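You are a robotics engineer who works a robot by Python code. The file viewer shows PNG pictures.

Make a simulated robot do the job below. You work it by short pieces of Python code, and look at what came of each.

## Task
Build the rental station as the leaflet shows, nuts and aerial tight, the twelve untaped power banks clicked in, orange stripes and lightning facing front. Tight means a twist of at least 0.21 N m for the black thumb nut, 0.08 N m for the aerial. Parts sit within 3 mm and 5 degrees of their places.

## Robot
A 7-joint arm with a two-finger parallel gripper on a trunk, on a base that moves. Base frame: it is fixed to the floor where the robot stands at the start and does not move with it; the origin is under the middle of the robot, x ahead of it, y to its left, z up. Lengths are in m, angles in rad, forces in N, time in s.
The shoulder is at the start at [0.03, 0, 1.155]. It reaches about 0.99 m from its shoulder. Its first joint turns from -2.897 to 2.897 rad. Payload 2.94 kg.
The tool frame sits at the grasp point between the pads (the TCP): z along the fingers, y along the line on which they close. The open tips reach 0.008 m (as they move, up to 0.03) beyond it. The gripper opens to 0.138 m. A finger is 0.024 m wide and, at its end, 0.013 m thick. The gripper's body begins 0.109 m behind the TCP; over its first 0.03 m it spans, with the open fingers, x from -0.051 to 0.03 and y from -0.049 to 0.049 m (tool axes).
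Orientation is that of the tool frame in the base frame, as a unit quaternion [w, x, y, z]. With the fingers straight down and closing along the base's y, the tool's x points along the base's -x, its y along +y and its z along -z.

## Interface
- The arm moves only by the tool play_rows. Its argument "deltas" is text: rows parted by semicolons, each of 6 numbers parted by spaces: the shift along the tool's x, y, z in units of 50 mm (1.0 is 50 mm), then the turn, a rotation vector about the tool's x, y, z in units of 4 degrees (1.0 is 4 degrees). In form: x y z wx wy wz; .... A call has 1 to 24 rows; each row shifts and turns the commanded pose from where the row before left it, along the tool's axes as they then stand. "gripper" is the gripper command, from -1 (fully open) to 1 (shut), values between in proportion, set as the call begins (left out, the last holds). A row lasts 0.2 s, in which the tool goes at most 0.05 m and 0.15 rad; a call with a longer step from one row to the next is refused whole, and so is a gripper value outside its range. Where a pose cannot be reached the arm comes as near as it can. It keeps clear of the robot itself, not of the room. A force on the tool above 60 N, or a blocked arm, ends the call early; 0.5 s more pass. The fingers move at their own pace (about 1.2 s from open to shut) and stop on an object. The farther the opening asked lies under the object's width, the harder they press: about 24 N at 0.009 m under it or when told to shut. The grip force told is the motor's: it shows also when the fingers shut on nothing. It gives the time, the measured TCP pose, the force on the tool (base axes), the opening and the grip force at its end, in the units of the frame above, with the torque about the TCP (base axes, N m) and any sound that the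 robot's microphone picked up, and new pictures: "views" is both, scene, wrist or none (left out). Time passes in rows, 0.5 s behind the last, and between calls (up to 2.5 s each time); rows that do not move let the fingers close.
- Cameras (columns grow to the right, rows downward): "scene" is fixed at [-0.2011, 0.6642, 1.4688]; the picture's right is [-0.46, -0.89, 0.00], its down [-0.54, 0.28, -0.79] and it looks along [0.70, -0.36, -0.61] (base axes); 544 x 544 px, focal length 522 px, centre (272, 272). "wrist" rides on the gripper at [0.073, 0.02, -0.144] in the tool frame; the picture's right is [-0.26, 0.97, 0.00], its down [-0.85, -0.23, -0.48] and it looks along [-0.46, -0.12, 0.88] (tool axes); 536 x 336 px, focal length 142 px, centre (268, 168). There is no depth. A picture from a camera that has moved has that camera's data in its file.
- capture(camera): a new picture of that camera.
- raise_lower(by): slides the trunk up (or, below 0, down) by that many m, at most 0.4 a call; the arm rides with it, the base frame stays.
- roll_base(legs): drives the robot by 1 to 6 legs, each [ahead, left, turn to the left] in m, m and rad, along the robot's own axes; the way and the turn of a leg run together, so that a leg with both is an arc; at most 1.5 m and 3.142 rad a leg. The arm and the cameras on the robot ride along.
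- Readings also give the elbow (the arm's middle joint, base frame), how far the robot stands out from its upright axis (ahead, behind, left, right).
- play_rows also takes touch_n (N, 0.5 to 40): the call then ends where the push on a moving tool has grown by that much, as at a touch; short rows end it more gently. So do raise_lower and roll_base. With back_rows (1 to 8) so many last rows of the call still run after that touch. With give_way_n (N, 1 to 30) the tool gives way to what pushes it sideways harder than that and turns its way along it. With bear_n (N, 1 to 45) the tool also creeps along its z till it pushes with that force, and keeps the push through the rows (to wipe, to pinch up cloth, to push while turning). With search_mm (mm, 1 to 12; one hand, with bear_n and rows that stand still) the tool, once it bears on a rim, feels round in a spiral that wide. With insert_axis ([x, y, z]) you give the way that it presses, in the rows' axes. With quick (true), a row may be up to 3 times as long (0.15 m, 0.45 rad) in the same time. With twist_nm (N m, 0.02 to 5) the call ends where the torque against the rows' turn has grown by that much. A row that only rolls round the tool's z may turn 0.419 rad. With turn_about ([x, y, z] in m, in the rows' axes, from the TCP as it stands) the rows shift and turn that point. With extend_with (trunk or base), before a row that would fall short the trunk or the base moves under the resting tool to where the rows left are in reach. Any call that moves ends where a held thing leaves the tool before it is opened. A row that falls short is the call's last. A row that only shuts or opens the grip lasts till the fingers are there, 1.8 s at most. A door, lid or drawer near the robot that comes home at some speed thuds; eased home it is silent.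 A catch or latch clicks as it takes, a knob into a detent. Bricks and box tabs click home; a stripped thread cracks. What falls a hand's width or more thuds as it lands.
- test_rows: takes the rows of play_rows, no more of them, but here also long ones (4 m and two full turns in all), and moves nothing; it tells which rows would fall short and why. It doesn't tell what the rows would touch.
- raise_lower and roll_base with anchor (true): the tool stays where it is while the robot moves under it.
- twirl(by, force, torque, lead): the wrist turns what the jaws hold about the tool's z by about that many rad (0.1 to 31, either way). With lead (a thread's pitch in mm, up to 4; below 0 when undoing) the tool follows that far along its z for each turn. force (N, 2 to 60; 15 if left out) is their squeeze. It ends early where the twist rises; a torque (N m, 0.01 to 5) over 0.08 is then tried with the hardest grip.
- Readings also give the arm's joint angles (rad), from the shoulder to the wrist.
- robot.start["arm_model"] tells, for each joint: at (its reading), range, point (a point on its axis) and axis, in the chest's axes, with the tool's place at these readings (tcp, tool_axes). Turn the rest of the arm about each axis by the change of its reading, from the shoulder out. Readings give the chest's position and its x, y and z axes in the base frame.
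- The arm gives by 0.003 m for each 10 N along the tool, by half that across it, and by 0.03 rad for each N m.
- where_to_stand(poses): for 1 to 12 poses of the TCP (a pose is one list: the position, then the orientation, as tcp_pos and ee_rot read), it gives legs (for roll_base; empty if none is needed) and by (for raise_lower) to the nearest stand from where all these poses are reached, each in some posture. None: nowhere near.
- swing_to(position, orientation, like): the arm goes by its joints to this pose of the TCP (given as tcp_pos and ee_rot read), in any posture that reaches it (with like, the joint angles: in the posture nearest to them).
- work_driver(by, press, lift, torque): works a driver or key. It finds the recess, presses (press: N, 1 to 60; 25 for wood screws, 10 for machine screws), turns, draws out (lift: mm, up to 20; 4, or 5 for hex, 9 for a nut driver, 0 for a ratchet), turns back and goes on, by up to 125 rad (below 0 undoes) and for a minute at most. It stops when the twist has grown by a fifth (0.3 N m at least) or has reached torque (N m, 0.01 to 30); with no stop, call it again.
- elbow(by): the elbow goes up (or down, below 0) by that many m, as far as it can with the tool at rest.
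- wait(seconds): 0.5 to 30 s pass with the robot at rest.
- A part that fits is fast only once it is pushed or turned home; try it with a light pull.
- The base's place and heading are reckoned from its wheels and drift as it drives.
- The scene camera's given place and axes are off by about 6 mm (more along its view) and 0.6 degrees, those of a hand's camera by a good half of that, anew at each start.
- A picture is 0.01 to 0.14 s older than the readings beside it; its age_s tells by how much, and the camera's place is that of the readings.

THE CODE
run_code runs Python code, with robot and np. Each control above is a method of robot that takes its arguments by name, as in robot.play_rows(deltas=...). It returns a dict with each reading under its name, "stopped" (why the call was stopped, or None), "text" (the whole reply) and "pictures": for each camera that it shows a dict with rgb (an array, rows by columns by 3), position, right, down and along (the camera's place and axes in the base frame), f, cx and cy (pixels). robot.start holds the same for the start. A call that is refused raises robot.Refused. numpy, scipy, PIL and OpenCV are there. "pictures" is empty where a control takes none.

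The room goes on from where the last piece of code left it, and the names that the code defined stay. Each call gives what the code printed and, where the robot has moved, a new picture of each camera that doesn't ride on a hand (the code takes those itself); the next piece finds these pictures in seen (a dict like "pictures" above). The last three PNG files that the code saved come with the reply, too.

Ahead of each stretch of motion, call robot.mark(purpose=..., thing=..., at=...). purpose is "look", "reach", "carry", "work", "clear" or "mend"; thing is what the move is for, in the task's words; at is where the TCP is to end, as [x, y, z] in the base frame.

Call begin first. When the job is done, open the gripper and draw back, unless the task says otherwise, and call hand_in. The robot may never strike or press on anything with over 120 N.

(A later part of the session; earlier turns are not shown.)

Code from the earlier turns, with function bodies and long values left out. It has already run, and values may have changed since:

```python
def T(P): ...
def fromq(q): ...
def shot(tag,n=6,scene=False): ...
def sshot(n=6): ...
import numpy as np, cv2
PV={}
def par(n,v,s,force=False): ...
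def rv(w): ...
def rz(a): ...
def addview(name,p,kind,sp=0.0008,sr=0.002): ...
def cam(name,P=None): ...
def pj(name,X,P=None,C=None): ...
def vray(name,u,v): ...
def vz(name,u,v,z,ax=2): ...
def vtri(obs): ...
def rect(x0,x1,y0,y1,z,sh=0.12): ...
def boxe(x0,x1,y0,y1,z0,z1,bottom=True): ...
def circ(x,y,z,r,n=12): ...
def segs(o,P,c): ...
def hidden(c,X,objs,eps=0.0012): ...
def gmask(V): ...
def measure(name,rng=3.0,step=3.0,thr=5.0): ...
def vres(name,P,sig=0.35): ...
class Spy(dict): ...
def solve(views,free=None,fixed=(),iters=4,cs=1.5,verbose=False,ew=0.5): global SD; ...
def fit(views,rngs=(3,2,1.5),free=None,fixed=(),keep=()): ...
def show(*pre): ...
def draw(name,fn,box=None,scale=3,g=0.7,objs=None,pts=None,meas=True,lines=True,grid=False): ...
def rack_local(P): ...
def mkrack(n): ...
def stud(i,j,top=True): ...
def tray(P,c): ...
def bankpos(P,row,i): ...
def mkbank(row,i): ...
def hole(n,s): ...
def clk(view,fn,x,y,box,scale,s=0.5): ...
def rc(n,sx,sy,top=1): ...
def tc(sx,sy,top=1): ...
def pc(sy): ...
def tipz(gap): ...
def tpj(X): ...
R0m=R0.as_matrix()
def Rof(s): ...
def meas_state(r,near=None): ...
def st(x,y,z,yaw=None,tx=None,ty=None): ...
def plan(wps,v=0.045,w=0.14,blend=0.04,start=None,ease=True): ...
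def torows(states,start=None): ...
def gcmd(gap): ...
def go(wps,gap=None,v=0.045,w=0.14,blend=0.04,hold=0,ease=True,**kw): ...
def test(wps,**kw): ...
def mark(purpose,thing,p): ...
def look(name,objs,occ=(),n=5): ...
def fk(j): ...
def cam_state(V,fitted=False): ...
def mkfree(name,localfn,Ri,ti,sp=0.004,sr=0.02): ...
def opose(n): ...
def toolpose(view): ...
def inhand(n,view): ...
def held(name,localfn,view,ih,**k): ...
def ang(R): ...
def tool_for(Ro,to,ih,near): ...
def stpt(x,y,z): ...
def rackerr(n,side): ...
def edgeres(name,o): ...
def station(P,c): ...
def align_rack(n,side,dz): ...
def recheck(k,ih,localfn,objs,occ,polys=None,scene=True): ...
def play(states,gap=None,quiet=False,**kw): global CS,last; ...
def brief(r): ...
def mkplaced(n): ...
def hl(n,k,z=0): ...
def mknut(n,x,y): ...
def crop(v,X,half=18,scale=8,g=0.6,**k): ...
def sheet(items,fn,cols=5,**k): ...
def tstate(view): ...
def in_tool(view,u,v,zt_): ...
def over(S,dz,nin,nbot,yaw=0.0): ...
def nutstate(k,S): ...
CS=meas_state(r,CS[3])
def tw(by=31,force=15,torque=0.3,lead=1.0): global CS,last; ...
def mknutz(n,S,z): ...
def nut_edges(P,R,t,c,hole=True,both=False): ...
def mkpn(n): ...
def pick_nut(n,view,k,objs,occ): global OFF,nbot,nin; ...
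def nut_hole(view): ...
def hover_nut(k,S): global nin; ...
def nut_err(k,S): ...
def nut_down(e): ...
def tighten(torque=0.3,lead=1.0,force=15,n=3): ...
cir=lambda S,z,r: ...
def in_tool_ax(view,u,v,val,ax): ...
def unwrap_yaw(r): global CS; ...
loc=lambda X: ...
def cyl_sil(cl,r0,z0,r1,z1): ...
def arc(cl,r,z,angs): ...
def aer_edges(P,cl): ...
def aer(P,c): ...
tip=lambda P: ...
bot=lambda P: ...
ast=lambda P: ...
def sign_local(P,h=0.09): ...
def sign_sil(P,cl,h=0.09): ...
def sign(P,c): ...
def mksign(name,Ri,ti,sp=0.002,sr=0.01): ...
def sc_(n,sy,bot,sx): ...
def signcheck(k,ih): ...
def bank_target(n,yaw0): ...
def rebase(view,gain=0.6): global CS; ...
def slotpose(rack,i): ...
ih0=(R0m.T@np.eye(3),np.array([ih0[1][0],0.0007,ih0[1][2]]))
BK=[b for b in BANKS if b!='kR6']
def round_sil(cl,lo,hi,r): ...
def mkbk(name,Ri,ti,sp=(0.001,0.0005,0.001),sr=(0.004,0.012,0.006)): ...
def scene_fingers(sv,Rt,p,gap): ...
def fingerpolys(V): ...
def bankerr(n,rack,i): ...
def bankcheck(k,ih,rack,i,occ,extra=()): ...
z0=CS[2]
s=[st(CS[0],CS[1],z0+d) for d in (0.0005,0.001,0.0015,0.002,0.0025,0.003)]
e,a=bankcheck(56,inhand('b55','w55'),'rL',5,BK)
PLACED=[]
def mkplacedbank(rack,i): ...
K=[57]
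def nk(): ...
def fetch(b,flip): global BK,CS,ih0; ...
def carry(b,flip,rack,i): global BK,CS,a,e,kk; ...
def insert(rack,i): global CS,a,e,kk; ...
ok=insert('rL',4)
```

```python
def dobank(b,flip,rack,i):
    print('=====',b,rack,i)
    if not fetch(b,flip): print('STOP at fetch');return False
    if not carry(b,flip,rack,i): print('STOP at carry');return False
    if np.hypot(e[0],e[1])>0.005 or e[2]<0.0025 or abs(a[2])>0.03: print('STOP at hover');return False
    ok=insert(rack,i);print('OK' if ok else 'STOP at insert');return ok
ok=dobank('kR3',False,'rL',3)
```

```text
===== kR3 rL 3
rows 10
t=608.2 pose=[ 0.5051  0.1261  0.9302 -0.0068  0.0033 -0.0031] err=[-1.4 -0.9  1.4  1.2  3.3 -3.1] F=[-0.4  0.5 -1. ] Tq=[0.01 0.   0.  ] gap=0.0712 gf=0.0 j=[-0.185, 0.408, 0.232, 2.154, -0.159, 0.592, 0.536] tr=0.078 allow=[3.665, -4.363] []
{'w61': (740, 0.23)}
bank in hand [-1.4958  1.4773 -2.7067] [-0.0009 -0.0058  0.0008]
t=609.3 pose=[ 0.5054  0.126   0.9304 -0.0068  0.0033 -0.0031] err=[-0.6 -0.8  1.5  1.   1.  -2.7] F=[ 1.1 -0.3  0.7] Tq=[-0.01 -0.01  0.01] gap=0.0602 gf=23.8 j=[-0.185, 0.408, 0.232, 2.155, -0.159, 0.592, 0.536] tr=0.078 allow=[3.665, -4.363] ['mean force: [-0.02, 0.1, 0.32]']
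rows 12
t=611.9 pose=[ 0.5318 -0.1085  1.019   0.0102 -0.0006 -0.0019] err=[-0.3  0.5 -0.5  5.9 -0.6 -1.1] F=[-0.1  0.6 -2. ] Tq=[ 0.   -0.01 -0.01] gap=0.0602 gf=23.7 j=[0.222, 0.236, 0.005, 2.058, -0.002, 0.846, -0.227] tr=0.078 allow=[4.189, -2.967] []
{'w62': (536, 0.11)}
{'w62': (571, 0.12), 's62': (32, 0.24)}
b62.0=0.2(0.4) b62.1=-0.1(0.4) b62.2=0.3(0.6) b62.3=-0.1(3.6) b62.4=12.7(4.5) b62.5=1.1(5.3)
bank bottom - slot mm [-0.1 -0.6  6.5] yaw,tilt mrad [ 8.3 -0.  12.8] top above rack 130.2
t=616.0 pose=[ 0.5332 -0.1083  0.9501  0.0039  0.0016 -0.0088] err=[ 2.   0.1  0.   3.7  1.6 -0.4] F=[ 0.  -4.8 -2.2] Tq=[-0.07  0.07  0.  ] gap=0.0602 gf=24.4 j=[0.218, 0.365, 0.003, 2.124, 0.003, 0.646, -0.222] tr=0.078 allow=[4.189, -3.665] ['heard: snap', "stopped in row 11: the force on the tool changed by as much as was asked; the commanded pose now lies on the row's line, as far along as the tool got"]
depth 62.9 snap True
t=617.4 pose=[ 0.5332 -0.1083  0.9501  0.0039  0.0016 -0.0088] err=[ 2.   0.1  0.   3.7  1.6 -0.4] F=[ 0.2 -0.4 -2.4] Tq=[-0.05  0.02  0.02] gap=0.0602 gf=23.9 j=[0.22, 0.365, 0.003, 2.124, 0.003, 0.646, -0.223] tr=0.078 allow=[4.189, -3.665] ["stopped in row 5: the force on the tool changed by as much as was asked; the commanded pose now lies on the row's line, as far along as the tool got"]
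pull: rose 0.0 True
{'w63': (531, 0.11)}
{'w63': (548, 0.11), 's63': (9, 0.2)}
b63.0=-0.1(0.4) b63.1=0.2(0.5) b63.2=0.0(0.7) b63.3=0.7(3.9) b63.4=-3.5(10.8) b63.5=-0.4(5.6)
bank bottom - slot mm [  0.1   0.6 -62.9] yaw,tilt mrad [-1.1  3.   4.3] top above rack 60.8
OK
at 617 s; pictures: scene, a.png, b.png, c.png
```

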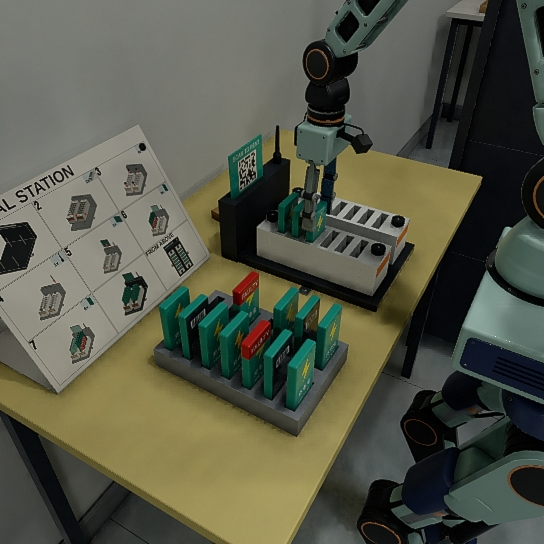

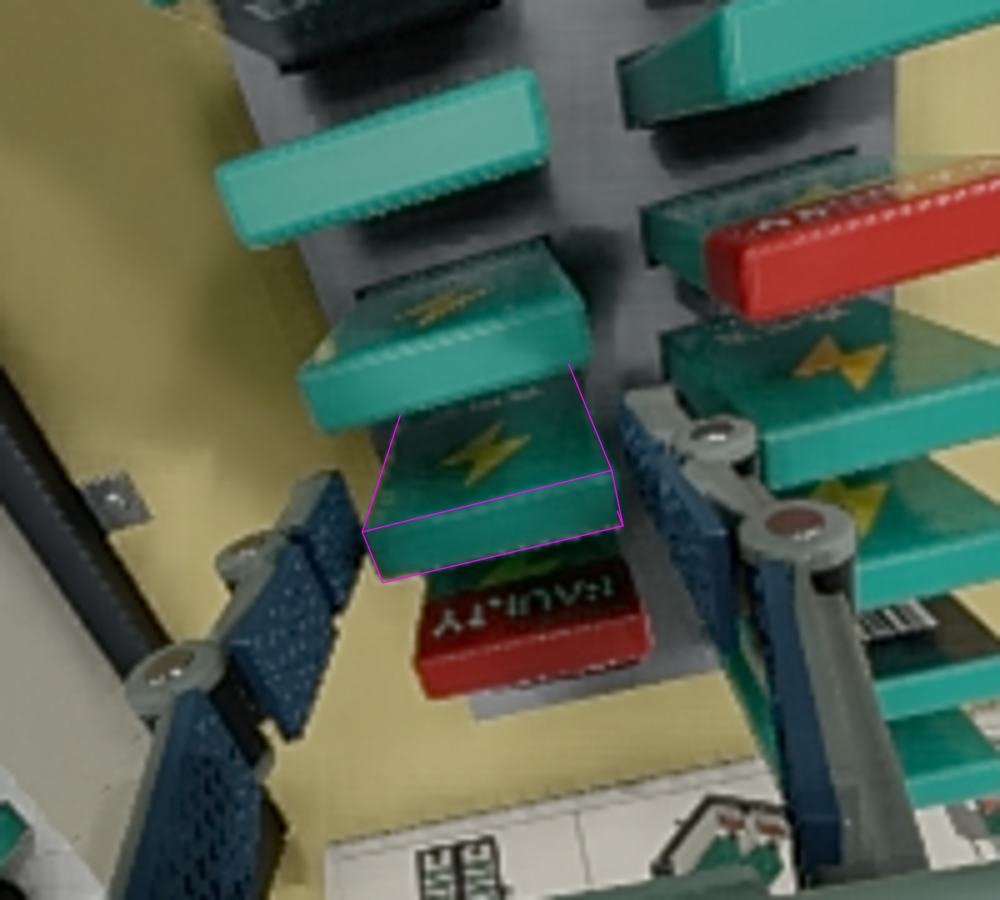

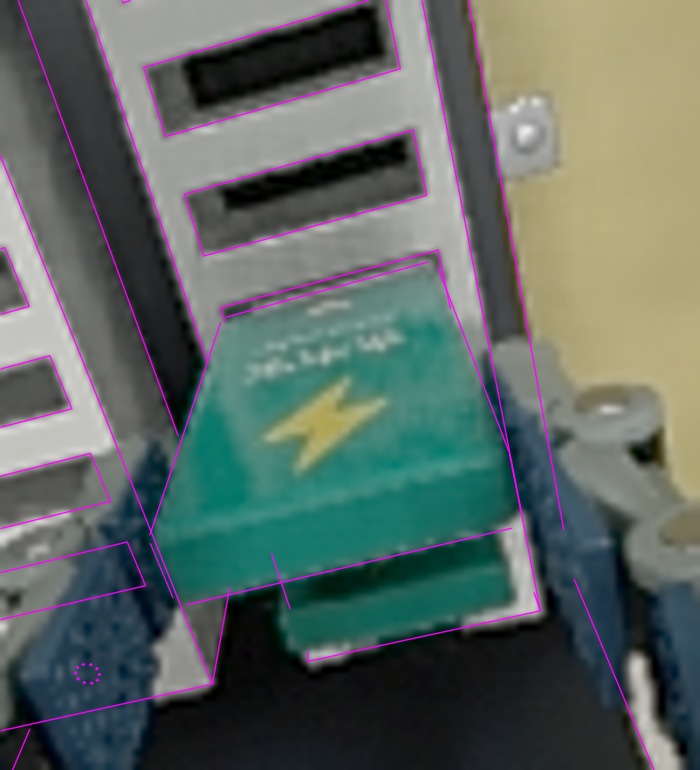

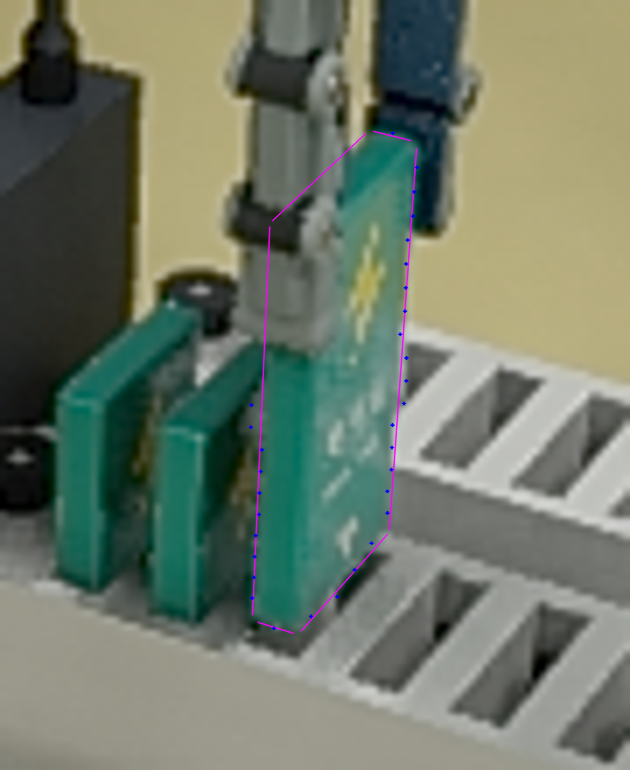

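```python
ok=dobank('kR2',False,'rL',2)
if ok: ok=dobank('kR1',True,'rL',1)
```

```text
===== kR2 rL 2
rows 10
t=620.5 pose=[ 0.467   0.1282  0.9294  0.0014 -0.0019  0.0006] err=[-1.7  0.6  0.6  5.1 -1.9  0.6] F=[-1.3  0.4  1.1] Tq=[-0.01 -0.02  0.01] gap=0.0713 gf=0.0 j=[-0.262, 0.344, 0.192, 2.26, -0.129, 0.548, 0.55] tr=0.078 allow=[3.665, -4.538] []
{'w64': (615, 0.17)}
bank in hand [-0.3225  0.0808 -2.9995] [-0.007   0.0036  0.0004]
t=621.5 pose=[ 0.467   0.1279  0.9296  0.0014 -0.0006 -0.0019] err=[-1.6  0.1  0.8  3.7  0.9 -1.8] F=[-0.4  0.3  0.4] Tq=[-0.02 -0.02  0.04] gap=0.06 gf=23.5 j=[-0.26, 0.342, 0.192, 2.262, -0.129, 0.546, 0.548] tr=0.078 allow=[3.665, -4.538] ['mean force: [-0.1, 0.04, 0.06]']
rows 13
t=624.4 pose=[ 0.5037 -0.109   1.0199  0.0039  0.0033 -0.003 ] err=[ 1.3  0.   0.7 -0.4  3.3 -2.6] F=[ 0.5 -0.4 -0.7] Tq=[-0.02  0.02  0.  ] gap=0.06 gf=23.6 j=[0.133, 0.169, -0.106, 2.15, 0.03, 0.822, -0.264] tr=0.078 allow=[3.316, -2.793] []
{'w65': (501, 0.11)}
{'w65': (531, 0.11), 's65': (33, 0.2)}
b65.0=0.3(0.4) b65.1=-0.0(0.4) b65.2=-0.0(0.6) b65.3=-0.0(3.5) b65.4=14.5(4.5) b65.5=0.3(5.2)
bank bottom - slot mm [0.5 1.2 6.8] yaw,tilt mrad [-0.   2.4 13. ] top above rack 130.6
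t=628.3 pose=[ 0.5025 -0.1091  0.9511  0.0039 -0.0003 -0.0082] err=[ 1.6  0.8  0.  -0.4  1.2 -0. ] F=[1.4 1.7 1.1] Tq=[0.07 0.   0.01] gap=0.06 gf=24.1 j=[0.145, 0.307, -0.096, 2.222, 0.051, 0.607, -0.284] tr=0.078 allow=[4.189, -3.84] ['heard: snap', "stopped in row 10: the force on the tool changed by as much as was asked; the commanded pose now lies on the row's line, as far along as the tool got"]
depth 61.3 snap True
t=629.6 pose=[ 0.5024 -0.1091  0.9511  0.0039 -0.0003 -0.0082] err=[ 1.5  0.9  0.  -0.4  1.2 -0. ] F=[ 2.2  1.4 -2.2] Tq=[0.05 0.03 0.03] gap=0.06 gf=24.1 j=[0.145, 0.305, -0.096, 2.224, 0.051, 0.607, -0.284] tr=0.078 allow=[4.189, -3.84] ["stopped in row 4: the force on the tool changed by as much as was asked; the commanded pose now lies on the row's line, as far along as the tool got"]
pull: rose 0.0 True
{'w66': (487, 0.11)}
{'w66': (503, 0.11), 's66': (9, 0.25)}
b66.0=-0.0(0.4) b66.1=0.2(0.5) b66.2=0.0(0.7) b66.3=0.8(3.9) b66.4=-2.0(11.0) b66.5=-0.8(5.7)
bank bottom - slot mm [ -0.4   0.1 -62.7] yaw,tilt mrad [-0.1 -1.5  6.5] top above rack 61.1
OK
===== kR1 rL 1
rows 24
t=636.2 pose=[ 0.4296  0.1299  0.9294  3.1411  0.0019 -0.0006] err=[-1.4  0.6  0.6  6.8  1.9 -0.6] F=[-0.7 -0.7 -0.1] Tq=[ 0.01  0.   -0.01] gap=0.0711 gf=0.1 j=[-0.112, 0.298, 0.407, 2.37, -0.243, 0.508, -2.429] tr=0.078 allow=[6.283, -1.396] []
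{'w67': (678, 0.23)}
bank in hand [ 0.6166  2.3188 -3.9421] [ 3.1346 -0.0009 -0.0008]
t=637.2 pose=[ 0.4295  0.1302  0.9287  3.1411  0.0014 -0.0025] err=[-1.1  0.3  0.3  5.4  1.7 -2.2] F=[-0.2 -0.5 -0.2] Tq=[ 0.03 -0.02 -0.03] gap=0.0601 gf=23.5 j=[-0.112, 0.3, 0.405, 2.37, -0.244, 0.506, -2.428] tr=0.078 allow=[6.283, -1.396] ['mean force: [0.31, -0.31, 0.29]']
rows 24
t=644.0 pose=[ 0.4719 -0.1097  1.0203  0.0058  0.0014 -0.0025] err=[-0.4 -0.5  2.   1.5  1.4 -3.3] F=[-0.1  0.3 -0.8] Tq=[-0.04 -0.   -0.01] gap=0.0601 gf=23.8 j=[0.312, 0.093, 0.059, 2.251, -0.005, 0.798, -0.257] tr=0.078 allow=[3.316, -2.793] []
{'w68': (424, 0.1)}
{'w68': (458, 0.1), 's68': (32, 0.16)}
b68.0=0.5(0.4) b68.1=-0.0(0.4) b68.2=1.0(0.6) b68.3=0.0(3.5) b68.4=7.6(4.0) b68.5=1.0(5.2)
bank bottom - slot mm [-1.3  0.   8.1] yaw,tilt mrad [0.2 2.1 6.4] top above rack 131.8
t=647.9 pose=[ 0.4709 -0.1099  0.948   0.0058  0.0014 -0.0025] err=[-2.1 -0.9  0.   1.6  2.6  0.6] F=[-0.5  2.7  1.1] Tq=[-0.05  0.02 -0.04] gap=0.0601 gf=24.2 j=[0.302, 0.257, 0.051, 2.311, -0.023, 0.574, -0.239] tr=0.077 allow=[4.363, -3.84] ['heard: snap', "stopped in row 10: the force on the tool changed by as much as was asked; the commanded pose now lies on the row's line, as far along as the tool got"]
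depth 62.2 snap True
t=649.1 pose=[ 0.4709 -0.1099  0.948   0.0058  0.0014 -0.0025] err=[-2.1 -0.9  0.   1.6  2.6  0.6] F=[-1.   1.2 -0.5] Tq=[-0.06  0.05  0.01] gap=0.0601 gf=23.8 j=[0.3, 0.257, 0.051, 2.311, -0.023, 0.574, -0.237] tr=0.078 allow=[4.363, -3.84] ["stopped in row 4: the force on the tool changed by as much as was asked; the commanded pose now lies on the row's line, as far along as the tool got"]
pull: rose 0.0 True
{'w69': (425, 0.09)}
{'w69': (440, 0.09), 's69': (9, 0.19)}
b69.0=-0.1(0.4) b69.1=-0.1(0.4) b69.2=0.1(0.7) b69.3=0.1(3.9) b69.4=-0.5(10.8) b69.5=-0.5(5.6)
bank bottom - slot mm [ -0.3   0.  -62.7] yaw,tilt mrad [ 1.1 -0.   6.6] top above rack 61.1
OK
at 649 s; pictures: scene, a.png, b.png, c.png
```

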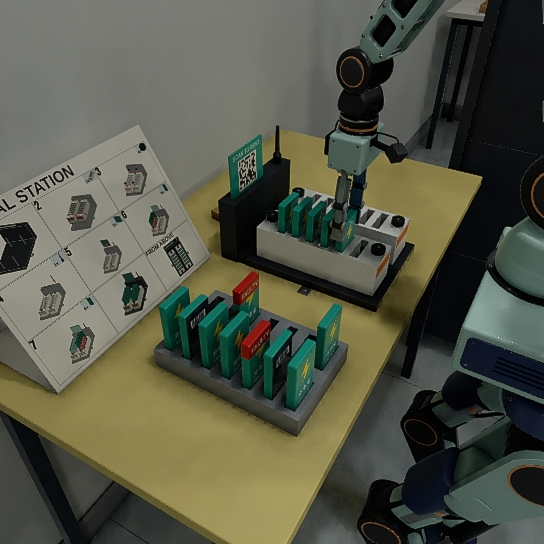

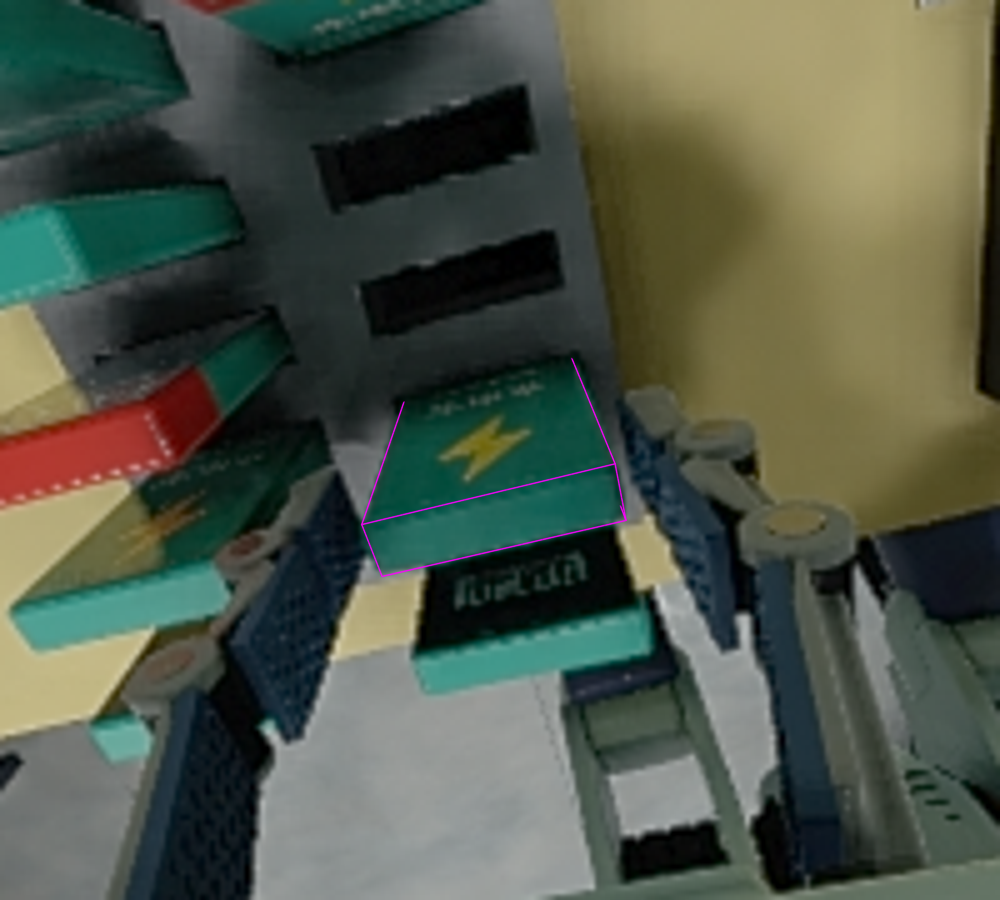

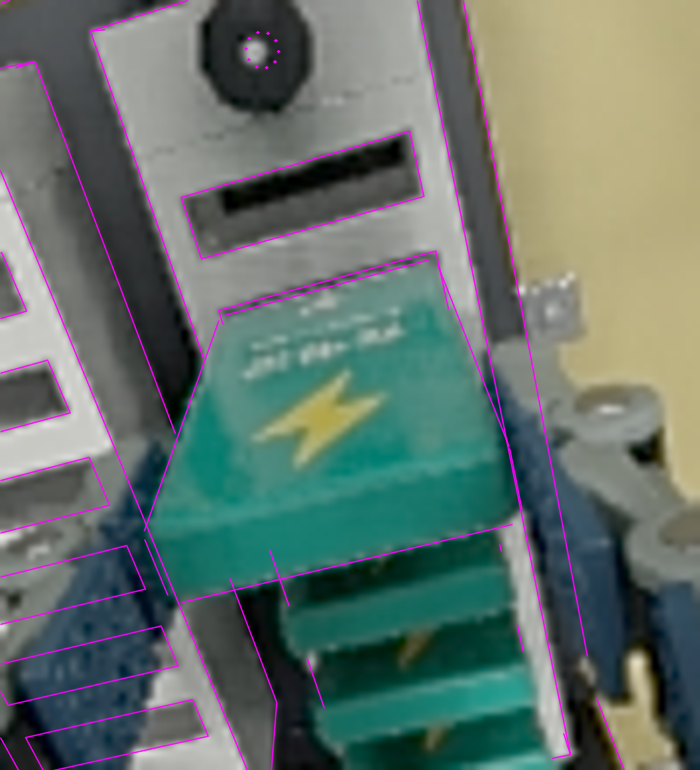

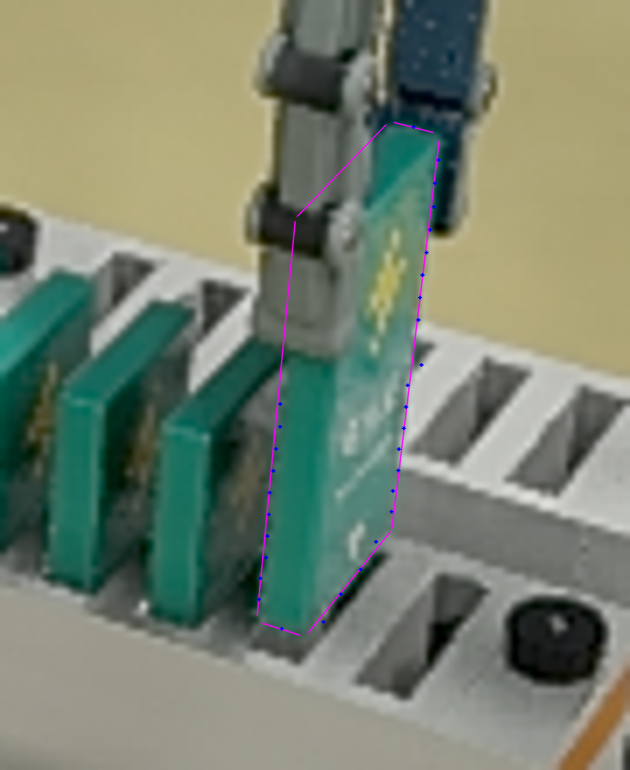

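```python
ok=dobank('kR0',False,'rL',0)
if ok: ok=dobank('kL6',False,'rR',5)
```

```text
===== kR0 rL 0
rows 10
t=652.2 pose=[ 0.3917  0.1272  0.9305 -0.0049  0.0025  0.0014] err=[-0.9 -1.2  1.7 -1.1  2.5  1.4] F=[-0.8 -0.1  0. ] Tq=[-0.    0.04 -0.01] gap=0.0712 gf=0.0 j=[-0.166, 0.222, 0.396, 2.473, -0.185, 0.469, 0.721] tr=0.078 allow=[3.491, -4.712] []
{'w70': (362, 0.19)}
bank in hand [ 0.0597  1.2647 -1.3654] [ 0.0005 -0.0009  0.0005]
t=653.2 pose=[ 0.3916  0.1275  0.9303 -0.0049  0.0038 -0.0011] err=[-1.  -0.7  0.8 -0.9  3.5 -0.9] F=[-0.3  0.3  0.4] Tq=[-0.    0.01 -0.01] gap=0.06 gf=23.3 j=[-0.168, 0.22, 0.394, 2.475, -0.187, 0.466, 0.724] tr=0.078 allow=[3.491, -4.712] ['mean force: [0.03, 0.08, 0.16]']
rows 13
t=656.4 pose=[ 0.4389 -0.1114  1.0205  0.0039  0.0047 -0.0055] err=[-1.9 -2.  -0.3 -0.4  4.6 -5. ] F=[ 0.4  0.1 -1.5] Tq=[-0.01 -0.01 -0.01] gap=0.06 gf=23.8 j=[-0.038, 0.017, -0.332, 2.337, 0.017, 0.785, -0.311] tr=0.078 allow=[3.316, -2.618] []
{'w71': (428, 0.1)}
{'w71': (461, 0.1), 's71': (34, 0.2)}
b71.0=0.8(0.4) b71.1=0.1(0.4) b71.2=0.7(0.6) b71.3=0.7(3.6) b71.4=12.5(4.4) b71.5=1.9(5.2)
bank bottom - slot mm [-0.  -1.   6.9] yaw,tilt mrad [1.8 4.8 8.2] top above rack 130.7
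t=660.3 pose=[ 0.4406 -0.1086  0.9526  0.0058  0.0003 -0.0063] err=[ 0.3 -0.6  0.   2.4  3.1 -0.9] F=[ 1.7 -1.4 -3.8] Tq=[0.12 0.06 0.02] gap=0.06 gf=23.7 j=[-0.009, 0.187, -0.307, 2.412, 0.113, 0.548, -0.396] tr=0.078 allow=[4.363, -2.793] ['heard: snap', "stopped in row 10: the force on the tool changed by as much as was asked; the commanded pose now lies on the row's line, as far along as the tool got"]
depth 61.3 snap True
t=661.5 pose=[ 0.4406 -0.1085  0.9526  0.0058  0.0003 -0.0063] err=[ 0.3 -0.5  0.   2.4  3.1 -0.9] F=[-0.3 -0.8 -3.8] Tq=[0.1  0.06 0.01] gap=0.06 gf=23.4 j=[-0.009, 0.188, -0.307, 2.41, 0.115, 0.548, -0.396] tr=0.078 allow=[4.363, -2.793] ["stopped in row 3: the force on the tool changed by as much as was asked; the commanded pose now lies on the row's line, as far along as the tool got"]
pull: rose 0.0 True
{'w72': (471, 0.14)}
{'w72': (488, 0.14), 's72': (11, 0.16)}
b72.0=-0.1(0.4) b72.1=-0.0(0.4) b72.2=0.3(0.7) b72.3=0.2(3.9) b72.4=2.8(10.3) b72.5=-1.1(5.6)
bank bottom - slot mm [ -0.7   0.4 -62.3] yaw,tilt mrad [0.7 1.9 9.8] top above rack 61.4
OK
===== kL6 rR 5
rows 13
t=665.1 pose=[ 0.6193  0.2156  0.9294 -0.0068 -0.0019  0.0006] err=[-2.1 -0.6  0.6  4.2 -1.9  0.6] F=[ 0.9 -0.3  0.8] Tq=[0.03 0.01 0.02] gap=0.0713 gf=0.1 j=[-0.494, 0.688, -0.044, 1.625, 0.035, 0.831, 0.442] tr=0.078 allow=[3.316, -4.189] []
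{'w73': (625, 0.2)}
bank in hand [-0.9792  1.2725 -3.1982] [-0.0034  0.0016  0.0009]
t=666.1 pose=[ 0.6197  0.2154  0.9298 -0.0151  0.      0.    ] err=[-1.2 -0.6  1.1 -4.8  0.6  0.3] F=[-0.   0.7  0.2] Tq=[ 0.04 -0.01  0.01] gap=0.0599 gf=23.4 j=[-0.494, 0.686, -0.045, 1.625, 0.038, 0.829, 0.447] tr=0.078 allow=[3.316, -4.189] ['mean force: [-0.28, 0.11, 0.31]']
rows 17
t=669.7 pose=[ 0.5943 -0.2228  1.0183  0.0014  0.0002 -0.0063] err=[-1.5 -2.2 -0.8 -6.2  0.2 -5.4] F=[-0.  -1.3 -1.9] Tq=[ 0.06 -0.   -0.01] gap=0.0599 gf=23.4 j=[0.195, 0.469, -0.281, 1.73, 0.159, 0.958, -0.543] tr=0.078 allow=[4.189, -3.316] []
{'w74': (560, 0.14)}
{'w74': (592, 0.13), 's74': (28, 0.21)}
b74.0=-0.0(0.4) b74.1=0.2(0.4) b74.2=0.1(0.7) b74.3=1.8(3.7) b74.4=6.9(4.2) b74.5=0.2(5.3)
bank bottom - slot mm [-1.  -1.1  5.5] yaw,tilt mrad [-4.3  2.7  1.1] top above rack 129.3
t=673.8 pose=[ 0.5958 -0.2216  0.9497  0.0096 -0.0022 -0.0077] err=[-0.8 -2.   0.  -0.1 -0.6 -6.2] F=[ 0.6 -0.2  0.6] Tq=[-0.07 -0.02  0.  ] gap=0.0599 gf=23.7 j=[0.216, 0.576, -0.25, 1.78, 0.19, 0.799, -0.571] tr=0.077 allow=[4.189, -3.316] ['heard: snap', "stopped in row 11: the force on the tool changed by as much as was asked; the commanded pose now lies on the row's line, as far along as the tool got"]
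depth 63.9 snap True
t=675.3 pose=[ 0.5958 -0.2216  0.9497  0.0096 -0.0022 -0.0077] err=[-0.8 -2.   0.  -0.1 -0.6 -6.2] F=[ 0.3 -0.4 -0.4] Tq=[-0.06  0.   -0.03] gap=0.0599 gf=23.8 j=[0.216, 0.576, -0.25, 1.78, 0.19, 0.799, -0.571] tr=0.078 allow=[4.189, -3.316] ["stopped in row 5: the force on the tool changed by as much as was asked; the commanded pose now lies on the row's line, as far along as the tool got"]
pull: rose 0.0 True
{'w75': (543, 0.12)}
{'w75': (561, 0.13), 's75': (7, 0.16)}
b75.0=-0.2(0.5) b75.1=0.1(0.5) b75.2=-0.2(0.8) b75.3=0.5(3.9) b75.4=-2.8(10.6) b75.5=-0.4(5.7)
bank bottom - slot mm [  0.6   0.5 -62.8] yaw,tilt mrad [ 3.8  0.4 -1.5] top above rack 60.9
OK
at 675 s; pictures: scene, a.png, b.png, c.png
```

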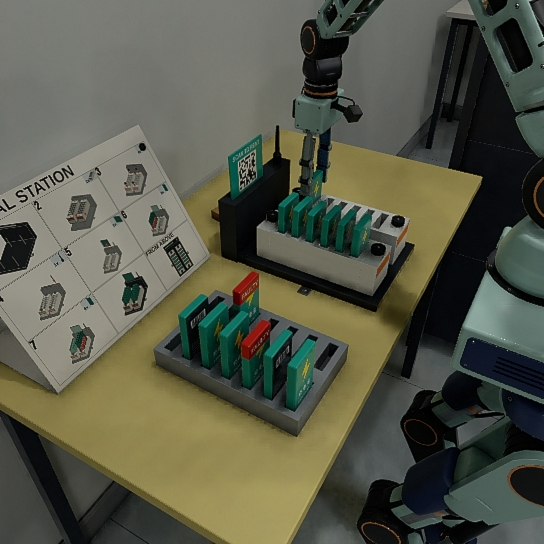

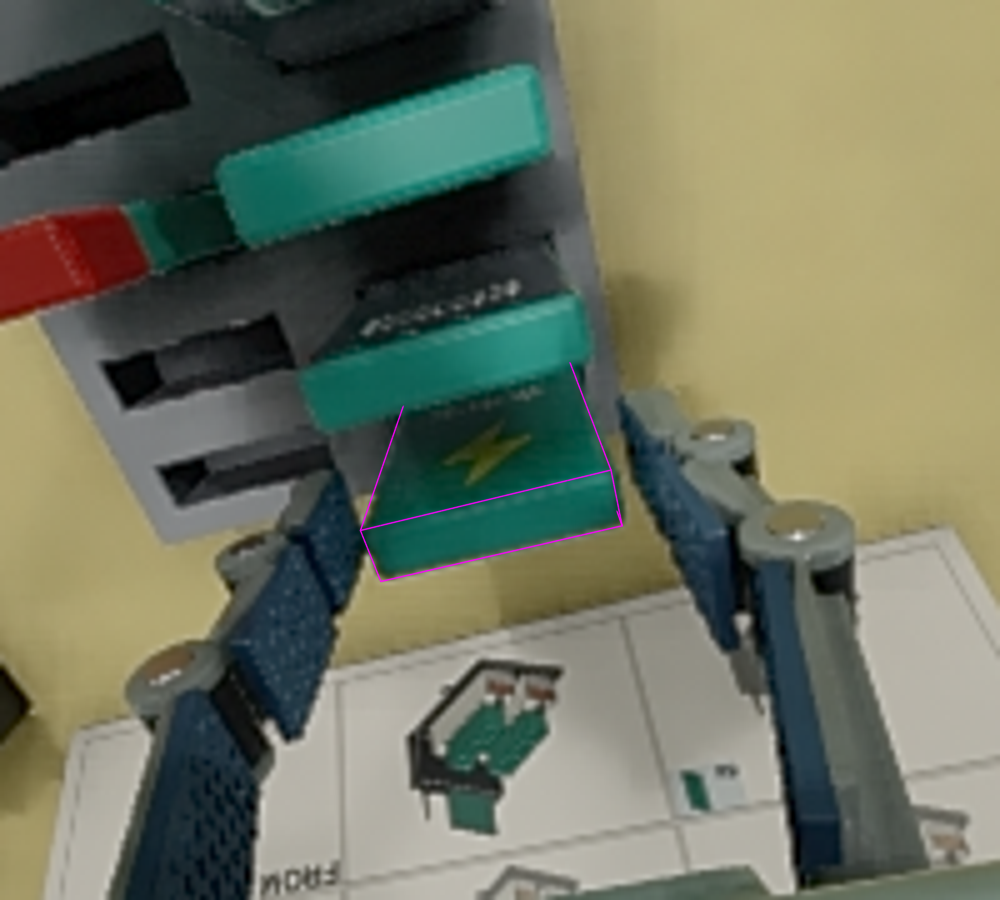

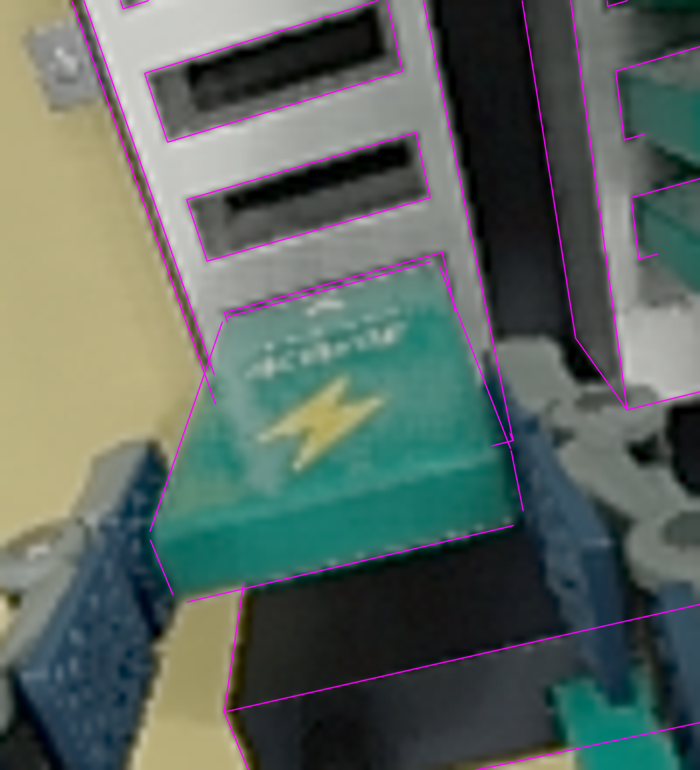

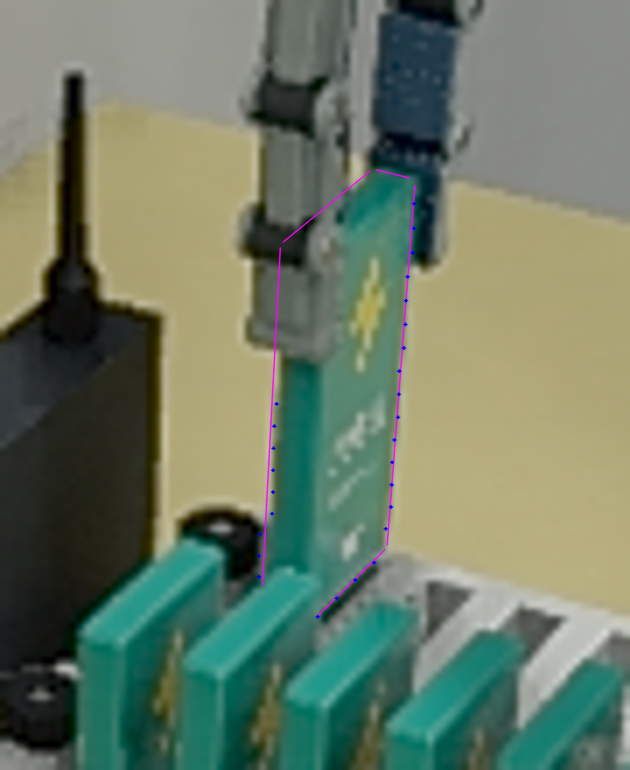

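```python
ok=dobank('kL5',True,'rR',4)
if ok: ok=dobank('kL4',False,'rR',3)
```

```text
===== kL5 rR 4
rows 24
t=681.9 pose=[0.5811 0.2184 0.9294 3.1309 0.     0.    ] err=[-2.3  0.4  0.6 -1.   0.   0. ] F=[-0.3  0.8 -0.1] Tq=[ 0.   -0.01  0.01] gap=0.0714 gf=0.0 j=[-0.155, 0.667, 0.459, 1.759, -0.389, 0.806, -2.328] tr=0.078 allow=[6.283, -1.222] []
{'w76': (508, 0.22)}
bank in hand [ 2.2688  2.3822 -4.1235] [-3.1399 -0.0014 -0.0009]
t=682.9 pose=[ 0.5811  0.218   0.9295  3.1309  0.0013 -0.0025] err=[-1.4 -0.6  1.1 -0.7  1.9 -2.1] F=[ 0.6 -0.9  0.3] Tq=[ 0.01 -0.02 -0.03] gap=0.0601 gf=23.6 j=[-0.154, 0.665, 0.461, 1.761, -0.389, 0.805, -2.328] tr=0.078 allow=[6.283, -1.222] ['mean force: [0.18, -0.27, 0.25]']
rows 24
t=689.5 pose=[ 0.5678 -0.2208  1.0193  0.0058  0.0025  0.0014] err=[-0.3  0.1  1.1 -1.8  2.5  0.5] F=[-0.7  0.1 -2. ] Tq=[-0.01 -0.02 -0.02] gap=0.0601 gf=24.1 j=[0.326, 0.4, -0.131, 1.82, 0.066, 0.925, -0.497] tr=0.078 allow=[4.363, -3.491] []
{'w77': (523, 0.13)}
{'w77': (555, 0.13), 's77': (30, 0.16)}
b77.0=0.2(0.4) b77.1=0.1(0.4) b77.2=-0.3(0.6) b77.3=0.7(3.6) b77.4=-1.2(4.0) b77.5=1.3(5.3)
bank bottom - slot mm [-0.4  0.7  7.2] yaw,tilt mrad [ 2.7  2.9 -1.6] top above rack 130.9
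t=693.5 pose=[ 0.5672 -0.2211  0.9489  0.0058  0.005   0.0027] err=[-1.4  0.2  0.  -0.4  6.7  0.9] F=[-0.4  2.5 -2. ] Tq=[ 0.03 -0.01 -0.03] gap=0.0601 gf=23.8 j=[0.34, 0.52, -0.117, 1.868, 0.087, 0.761, -0.517] tr=0.077 allow=[4.363, -3.491] ['heard: snap', "stopped in row 10: the force on the tool changed by as much as was asked; the commanded pose now lies on the row's line, as far along as the tool got"]
depth 62.1 snap True
t=695.2 pose=[ 0.5673 -0.221   0.9489  0.0058  0.005   0.0027] err=[-1.3  0.2  0.  -0.4  6.7  0.9] F=[ 0.7  0.7 -2.4] Tq=[ 0.05  0.05 -0.03] gap=0.0601 gf=23.5 j=[0.34, 0.52, -0.117, 1.869, 0.087, 0.759, -0.515] tr=0.077 allow=[4.363, -3.491] ["stopped in row 6: the force on the tool changed by as much as was asked; the commanded pose now lies on the row's line, as far along as the tool got"]
pull: rose 0.0 True
{'w78': (487, 0.13)}
{'w78': (504, 0.12), 's78': (8, 0.18)}
b78.0=0.2(0.4) b78.1=-0.0(0.5) b78.2=0.2(0.8) b78.3=0.0(3.9) b78.4=-1.0(10.4) b78.5=-0.8(5.6)
bank bottom - slot mm [  0.7   0.5 -62.9] yaw,tilt mrad [2.2 4.  0. ] top above rack 60.8
OK
===== kL4 rR 3
rows 15
t=699.4 pose=[ 0.5461  0.2151  0.928  -0.0112 -0.0025 -0.0013] err=[ 0.6 -1.9 -0.8  1.9 -2.5 -1.3] F=[-0.3 -0.5  1.5] Tq=[ 0.03 -0.04  0.01] gap=0.0711 gf=0.1 j=[-0.475, 0.557, 0.075, 1.885, -0.068, 0.703, 0.6] tr=0.077 allow=[3.316, -4.363] []
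{'w79': (625, 0.2)}
bank in hand [ 0.2592  2.5439 -5.175 ] [-0.0014  0.0038  0.0021]
t=700.4 pose=[ 0.5464  0.2155  0.9279 -0.0112 -0.0025 -0.0013] err=[ 0.7 -0.7 -0.1  1.6 -1.  -0.5] F=[ 0.5 -0.4 -0.1] Tq=[ 0.01 -0.01  0.  ] gap=0.0601 gf=23.4 j=[-0.473, 0.557, 0.077, 1.885, -0.066, 0.702, 0.599] tr=0.077 allow=[3.316, -4.363] ['mean force: [-0.41, 0.39, 0.22]']
rows 17
t=704.2 pose=[ 0.5347 -0.2212  1.0203  0.0077  0.0008 -0.0044] err=[-0.5 -0.1  3.2  0.1  0.8 -2.3] F=[-0.2  0.  -0.1] Tq=[0.02 0.01 0.  ] gap=0.0601 gf=23.8 j=[0.251, 0.339, -0.255, 1.927, 0.112, 0.887, -0.572] tr=0.077 allow=[4.363, -2.618] []
{'w80': (493, 0.12)}
{'w80': (528, 0.13), 's80': (30, 0.2)}
b80.0=0.0(0.4) b80.1=0.2(0.4) b80.2=0.2(0.6) b80.3=1.3(3.7) b80.4=10.2(4.4) b80.5=1.2(5.4)
bank bottom - slot mm [-0.7  0.   8.9] yaw,tilt mrad [2.5 1.6 7.4] top above rack 132.6
t=708.1 pose=[ 0.5351 -0.2208  0.9462  0.0077 -0.0011 -0.0038] err=[-0.2  0.3  0.   1.4 -0.2  2.7] F=[-0.1  0.9  0. ] Tq=[-0.1   0.01 -0.02] gap=0.0601 gf=24.1 j=[0.276, 0.466, -0.223, 1.983, 0.155, 0.705, -0.606] tr=0.077 allow=[4.363, -3.491] ['heard: snap', "stopped in row 10: the force on the tool changed by as much as was asked; the commanded pose now lies on the row's line, as far along as the tool got"]
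depth 62.1 snap True
t=709.4 pose=[ 0.5351 -0.2208  0.9462  0.0077 -0.0011 -0.0038] err=[-0.2  0.3  0.   1.4 -0.2  2.7] F=[-0.7 -0.2 -3.9] Tq=[-0.08  0.01  0.  ] gap=0.0601 gf=23.8 j=[0.276, 0.466, -0.223, 1.983, 0.155, 0.703, -0.606] tr=0.077 allow=[4.363, -3.491] ["stopped in row 4: the force on the tool changed by as much as was asked; the commanded pose now lies on the row's line, as far along as the tool got"]
pull: rose 0.0 True
{'w81': (427, 0.11)}
{'w81': (443, 0.11), 's81': (9, 0.25)}
b81.0=-0.0(0.4) b81.1=0.0(0.5) b81.2=0.2(0.7) b81.3=0.3(3.9) b81.4=-0.9(10.3) b81.5=-1.2(5.6)
bank bottom - slot mm [ -0.2   0.3 -63.2] yaw,tilt mrad [1.8 0.7 8.4] top above rack 60.6
OK
at 709 s; pictures: scene, a.png, b.png, c.png
```

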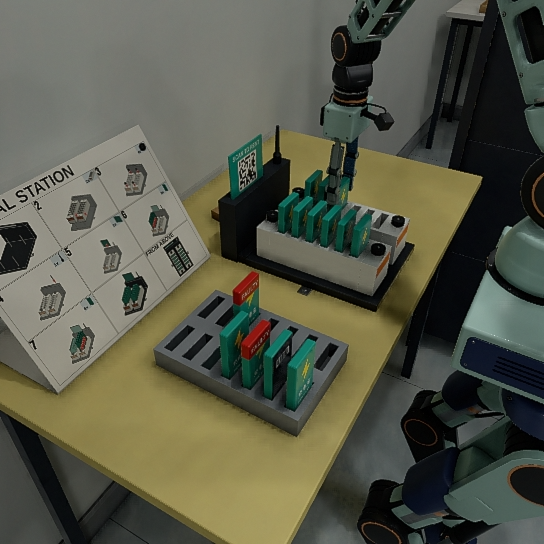

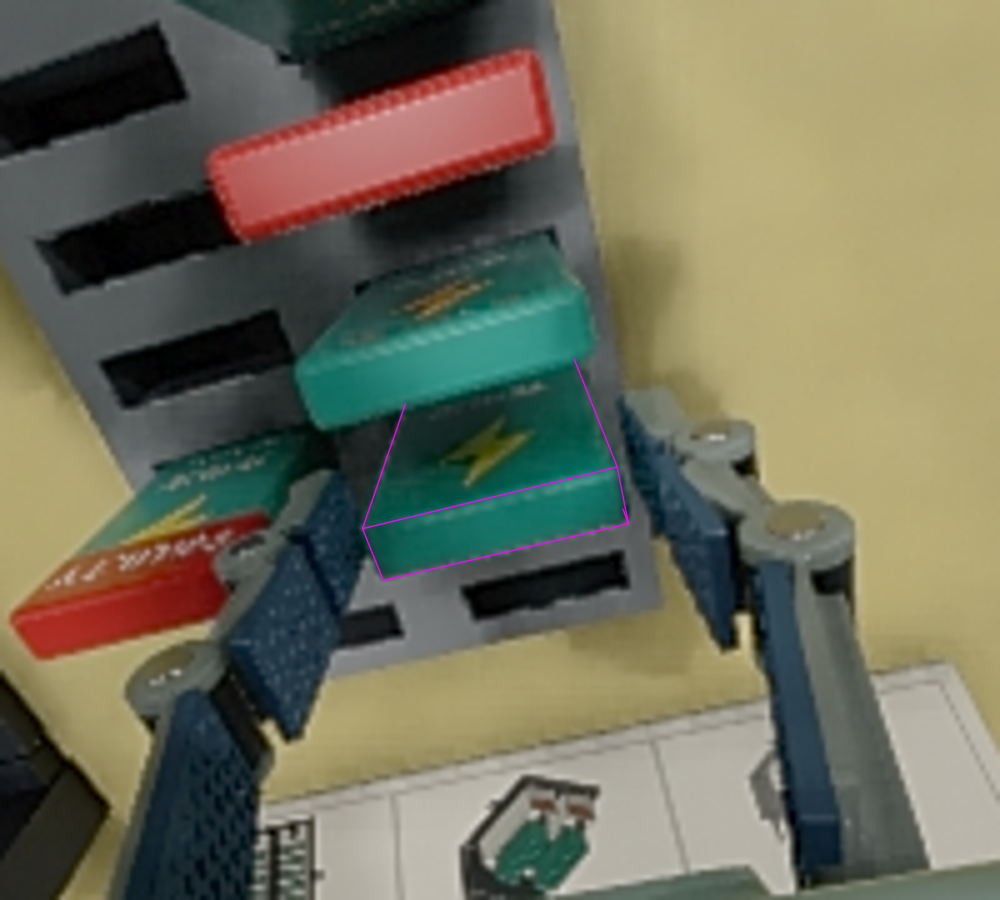

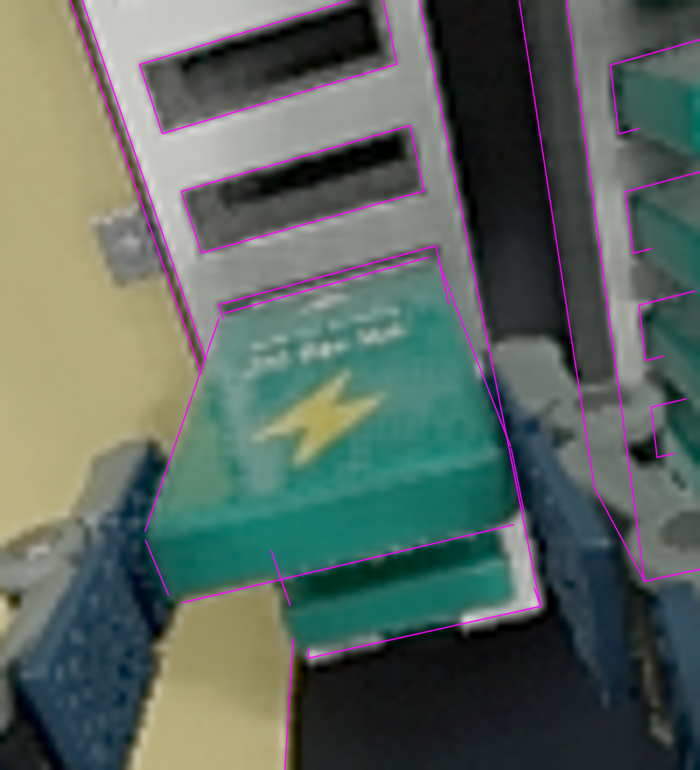

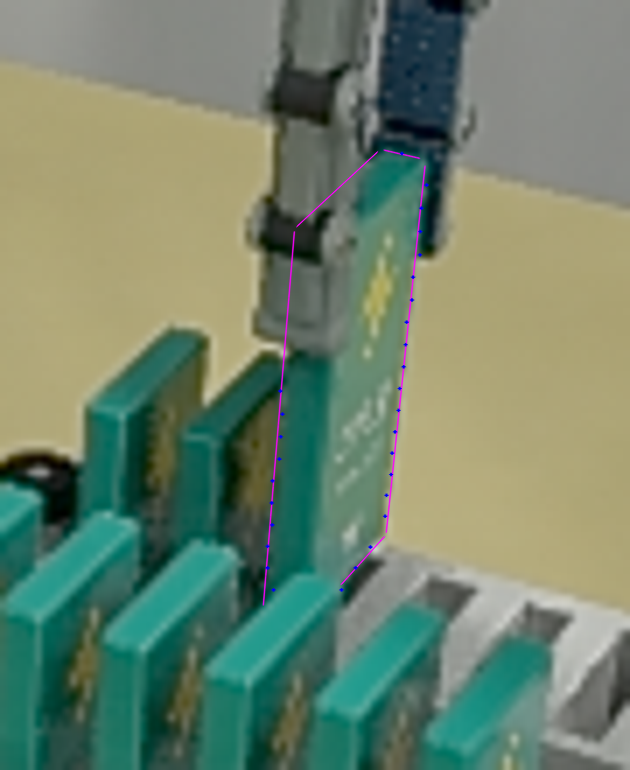

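```python
ok=dobank('kL3',False,'rR',2)
if ok: ok=dobank('kL1',True,'rR',1)
```

```text
===== kL3 rR 2
rows 15
t=713.4 pose=[ 0.5075  0.2161  0.931  -0.0189  0.0008 -0.0044] err=[ 0.  -1.2  2.2 -3.4  0.8 -4.4] F=[-0.3 -1.2  0. ] Tq=[-0.01  0.02 -0.02] gap=0.0712 gf=0.0 j=[-0.539, 0.483, 0.047, 2.0, -0.037, 0.656, 0.627] tr=0.077 allow=[3.316, -4.538] []
{'w82': (555, 0.2)}
bank in hand [ 1.2123  1.202  -1.0056] [ 0.0037 -0.0016  0.0034]
t=714.5 pose=[ 0.5072  0.2157  0.9308 -0.0214  0.0027 -0.005 ] err=[-0.7 -1.4  1.2 -5.1  2.  -3.6] F=[-0.7 -0.3 -0.5] Tq=[-0.01  0.01 -0.06] gap=0.0602 gf=23.3 j=[-0.539, 0.483, 0.045, 2.002, -0.037, 0.653, 0.628] tr=0.077 allow=[3.316, -4.538] ['mean force: [-0.11, 0.06, 0.11]']
rows 17
t=718.3 pose=[ 0.5044 -0.2217  1.0231  0.0014 -0.0042 -0.0071] err=[-0.8 -0.4  1.8 -6.2 -4.2 -3.7] F=[ 0.3  0.6 -1.9] Tq=[-0.05 -0.02  0.02] gap=0.0602 gf=23.3 j=[0.169, 0.271, -0.375, 2.021, 0.129, 0.864, -0.618] tr=0.077 allow=[4.538, -2.443] []
{'w83': (473, 0.11)}
{'w83': (506, 0.12), 's83': (29, 0.2)}
b83.0=0.1(0.4) b83.1=0.2(0.4) b83.2=-1.1(0.7) b83.3=1.1(3.7) b83.4=3.4(4.3) b83.5=2.7(5.3)
bank bottom - slot mm [-0.9 -0.6  7.9] yaw,tilt mrad [-3.7 -3.1  0.1] top above rack 131.6
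t=722.1 pose=[ 0.5046 -0.2211  0.9539  0.0058  0.0027 -0.005 ] err=[-1.4 -0.1  0.  -3.7  0.9 -1.5] F=[-1.8 -0.3  1. ] Tq=[ 0.01  0.07 -0.01] gap=0.0602 gf=24.3 j=[0.18, 0.412, -0.37, 2.072, 0.232, 0.695, -0.709] tr=0.077 allow=[4.363, -3.491] ['heard: snap', "stopped in row 10: the force on the tool changed by as much as was asked; the commanded pose now lies on the row's line, as far along as the tool got"]
depth 59.6 snap True
t=723.4 pose=[ 0.5046 -0.221   0.9539  0.0058  0.0027 -0.005 ] err=[-1.4 -0.   0.  -3.7  0.9 -1.5] F=[-1.8 -2.1  0.5] Tq=[-0.02  0.02 -0.03] gap=0.0602 gf=23.7 j=[0.182, 0.412, -0.37, 2.072, 0.232, 0.695, -0.709] tr=0.077 allow=[4.363, -3.491] ["stopped in row 4: the force on the tool changed by as much as was asked; the commanded pose now lies on the row's line, as far along as the tool got"]
pull: rose 0.0 True
{'w84': (432, 0.1)}
{'w84': (449, 0.1), 's84': (11, 0.23)}
b84.0=0.0(0.4) b84.1=0.2(0.4) b84.2=-0.3(0.7) b84.3=0.6(3.9) b84.4=0.3(10.0) b84.5=0.9(5.6)
bank bottom - slot mm [ -0.5   0.8 -61.7] yaw,tilt mrad [2.4 2.9 4.3] top above rack 62.1
OK
===== kL1 rR 1
rows 24
t=729.8 pose=[0.4312 0.22   0.9315 3.1392 0.0011 0.0038] err=[-0.2  0.8  2.7  1.7  1.1  3.8] F=[ 0.  -0.9 -0.5] Tq=[-0.03 -0.01 -0.01] gap=0.0712 gf=0.1 j=[-0.417, 0.391, 0.314, 2.197, -0.211, 0.585, -2.257] tr=0.077 allow=[6.283, -1.571] []
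{'w85': (254, 0.16)}
bank in hand [-1.2021  3.5053 -1.7804] [3.1407 0.0001 0.0043]
t=730.8 pose=[ 0.4331  0.2191  0.9317  3.1411 -0.0006 -0.0019] err=[ 1.2 -1.3  2.4  3.5 -0.6 -3.7] F=[ 0.3 -0.9  1.8] Tq=[-0.   -0.02  0.01] gap=0.0602 gf=23.9 j=[-0.417, 0.387, 0.312, 2.201, -0.215, 0.579, -2.251] tr=0.077 allow=[6.283, -1.571] ['mean force: [0.31, -0.68, 1.56]']
rows 24
t=737.4 pose=[ 0.471  -0.222   1.0216  0.0058 -0.0009 -0.0102] err=[-0.8 -0.4  1.1 -1.8 -0.9 -5.8] F=[ 0.1  0.7 -2.5] Tq=[ 0.02 -0.01 -0.01] gap=0.0602 gf=23.8 j=[0.356, 0.197, -0.206, 2.117, 0.061, 0.826, -0.607] tr=0.077 allow=[4.538, -2.443] []
{'w86': (420, 0.11)}
{'w86': (453, 0.12), 's86': (28, 0.17)}
b86.0=0.1(0.4) b86.1=0.0(0.4) b86.2=0.2(0.7) b86.3=1.5(3.7) b86.4=6.6(4.4) b86.5=0.1(5.2)
bank bottom - slot mm [-0.7 -0.8  6.8] yaw,tilt mrad [-0.7  1.2  4. ] top above rack 130.5
t=741.4 pose=[ 0.4711 -0.2218  0.9504  0.0058 -0.0022 -0.0077] err=[-1.  -1.   0.  -2.2 -1.5 -1. ] F=[-0.3  1.  -2.2] Tq=[-0.05  0.07  0.  ] gap=0.0602 gf=24.1 j=[0.375, 0.339, -0.185, 2.175, 0.108, 0.63, -0.646] tr=0.077 allow=[4.538, -3.491] ['heard: snap', "stopped in row 10: the force on the tool changed by as much as was asked; the commanded pose now lies on the row's line, as far along as the tool got"]
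depth 63.4 snap True
t=742.6 pose=[ 0.4711 -0.2218  0.9504  0.0058 -0.0022 -0.0077] err=[-1.  -1.   0.  -2.2 -1.5 -1. ] F=[-1.   0.1  0.2] Tq=[-0.06  0.06 -0.01] gap=0.0602 gf=23.4 j=[0.375, 0.34, -0.185, 2.175, 0.108, 0.63, -0.644] tr=0.077 allow=[4.538, -3.491] ["stopped in row 3: the force on the tool changed by as much as was asked; the commanded pose now lies on the row's line, as far along as the tool got"]
pull: rose 0.0 True
{'w87': (359, 0.09)}
{'w87': (379, 0.09), 's87': (9, 0.21)}
b87.0=0.1(0.4) b87.1=0.1(0.4) b87.2=0.1(0.7) b87.3=0.4(3.9) b87.4=1.7(10.1) b87.5=-0.7(5.6)
bank bottom - slot mm [ -0.4   0.1 -62.3] yaw,tilt mrad [-1.5 -0.   6.8] top above rack 61.5
OK
at 743 s; pictures: scene, a.png, b.png, c.png
```

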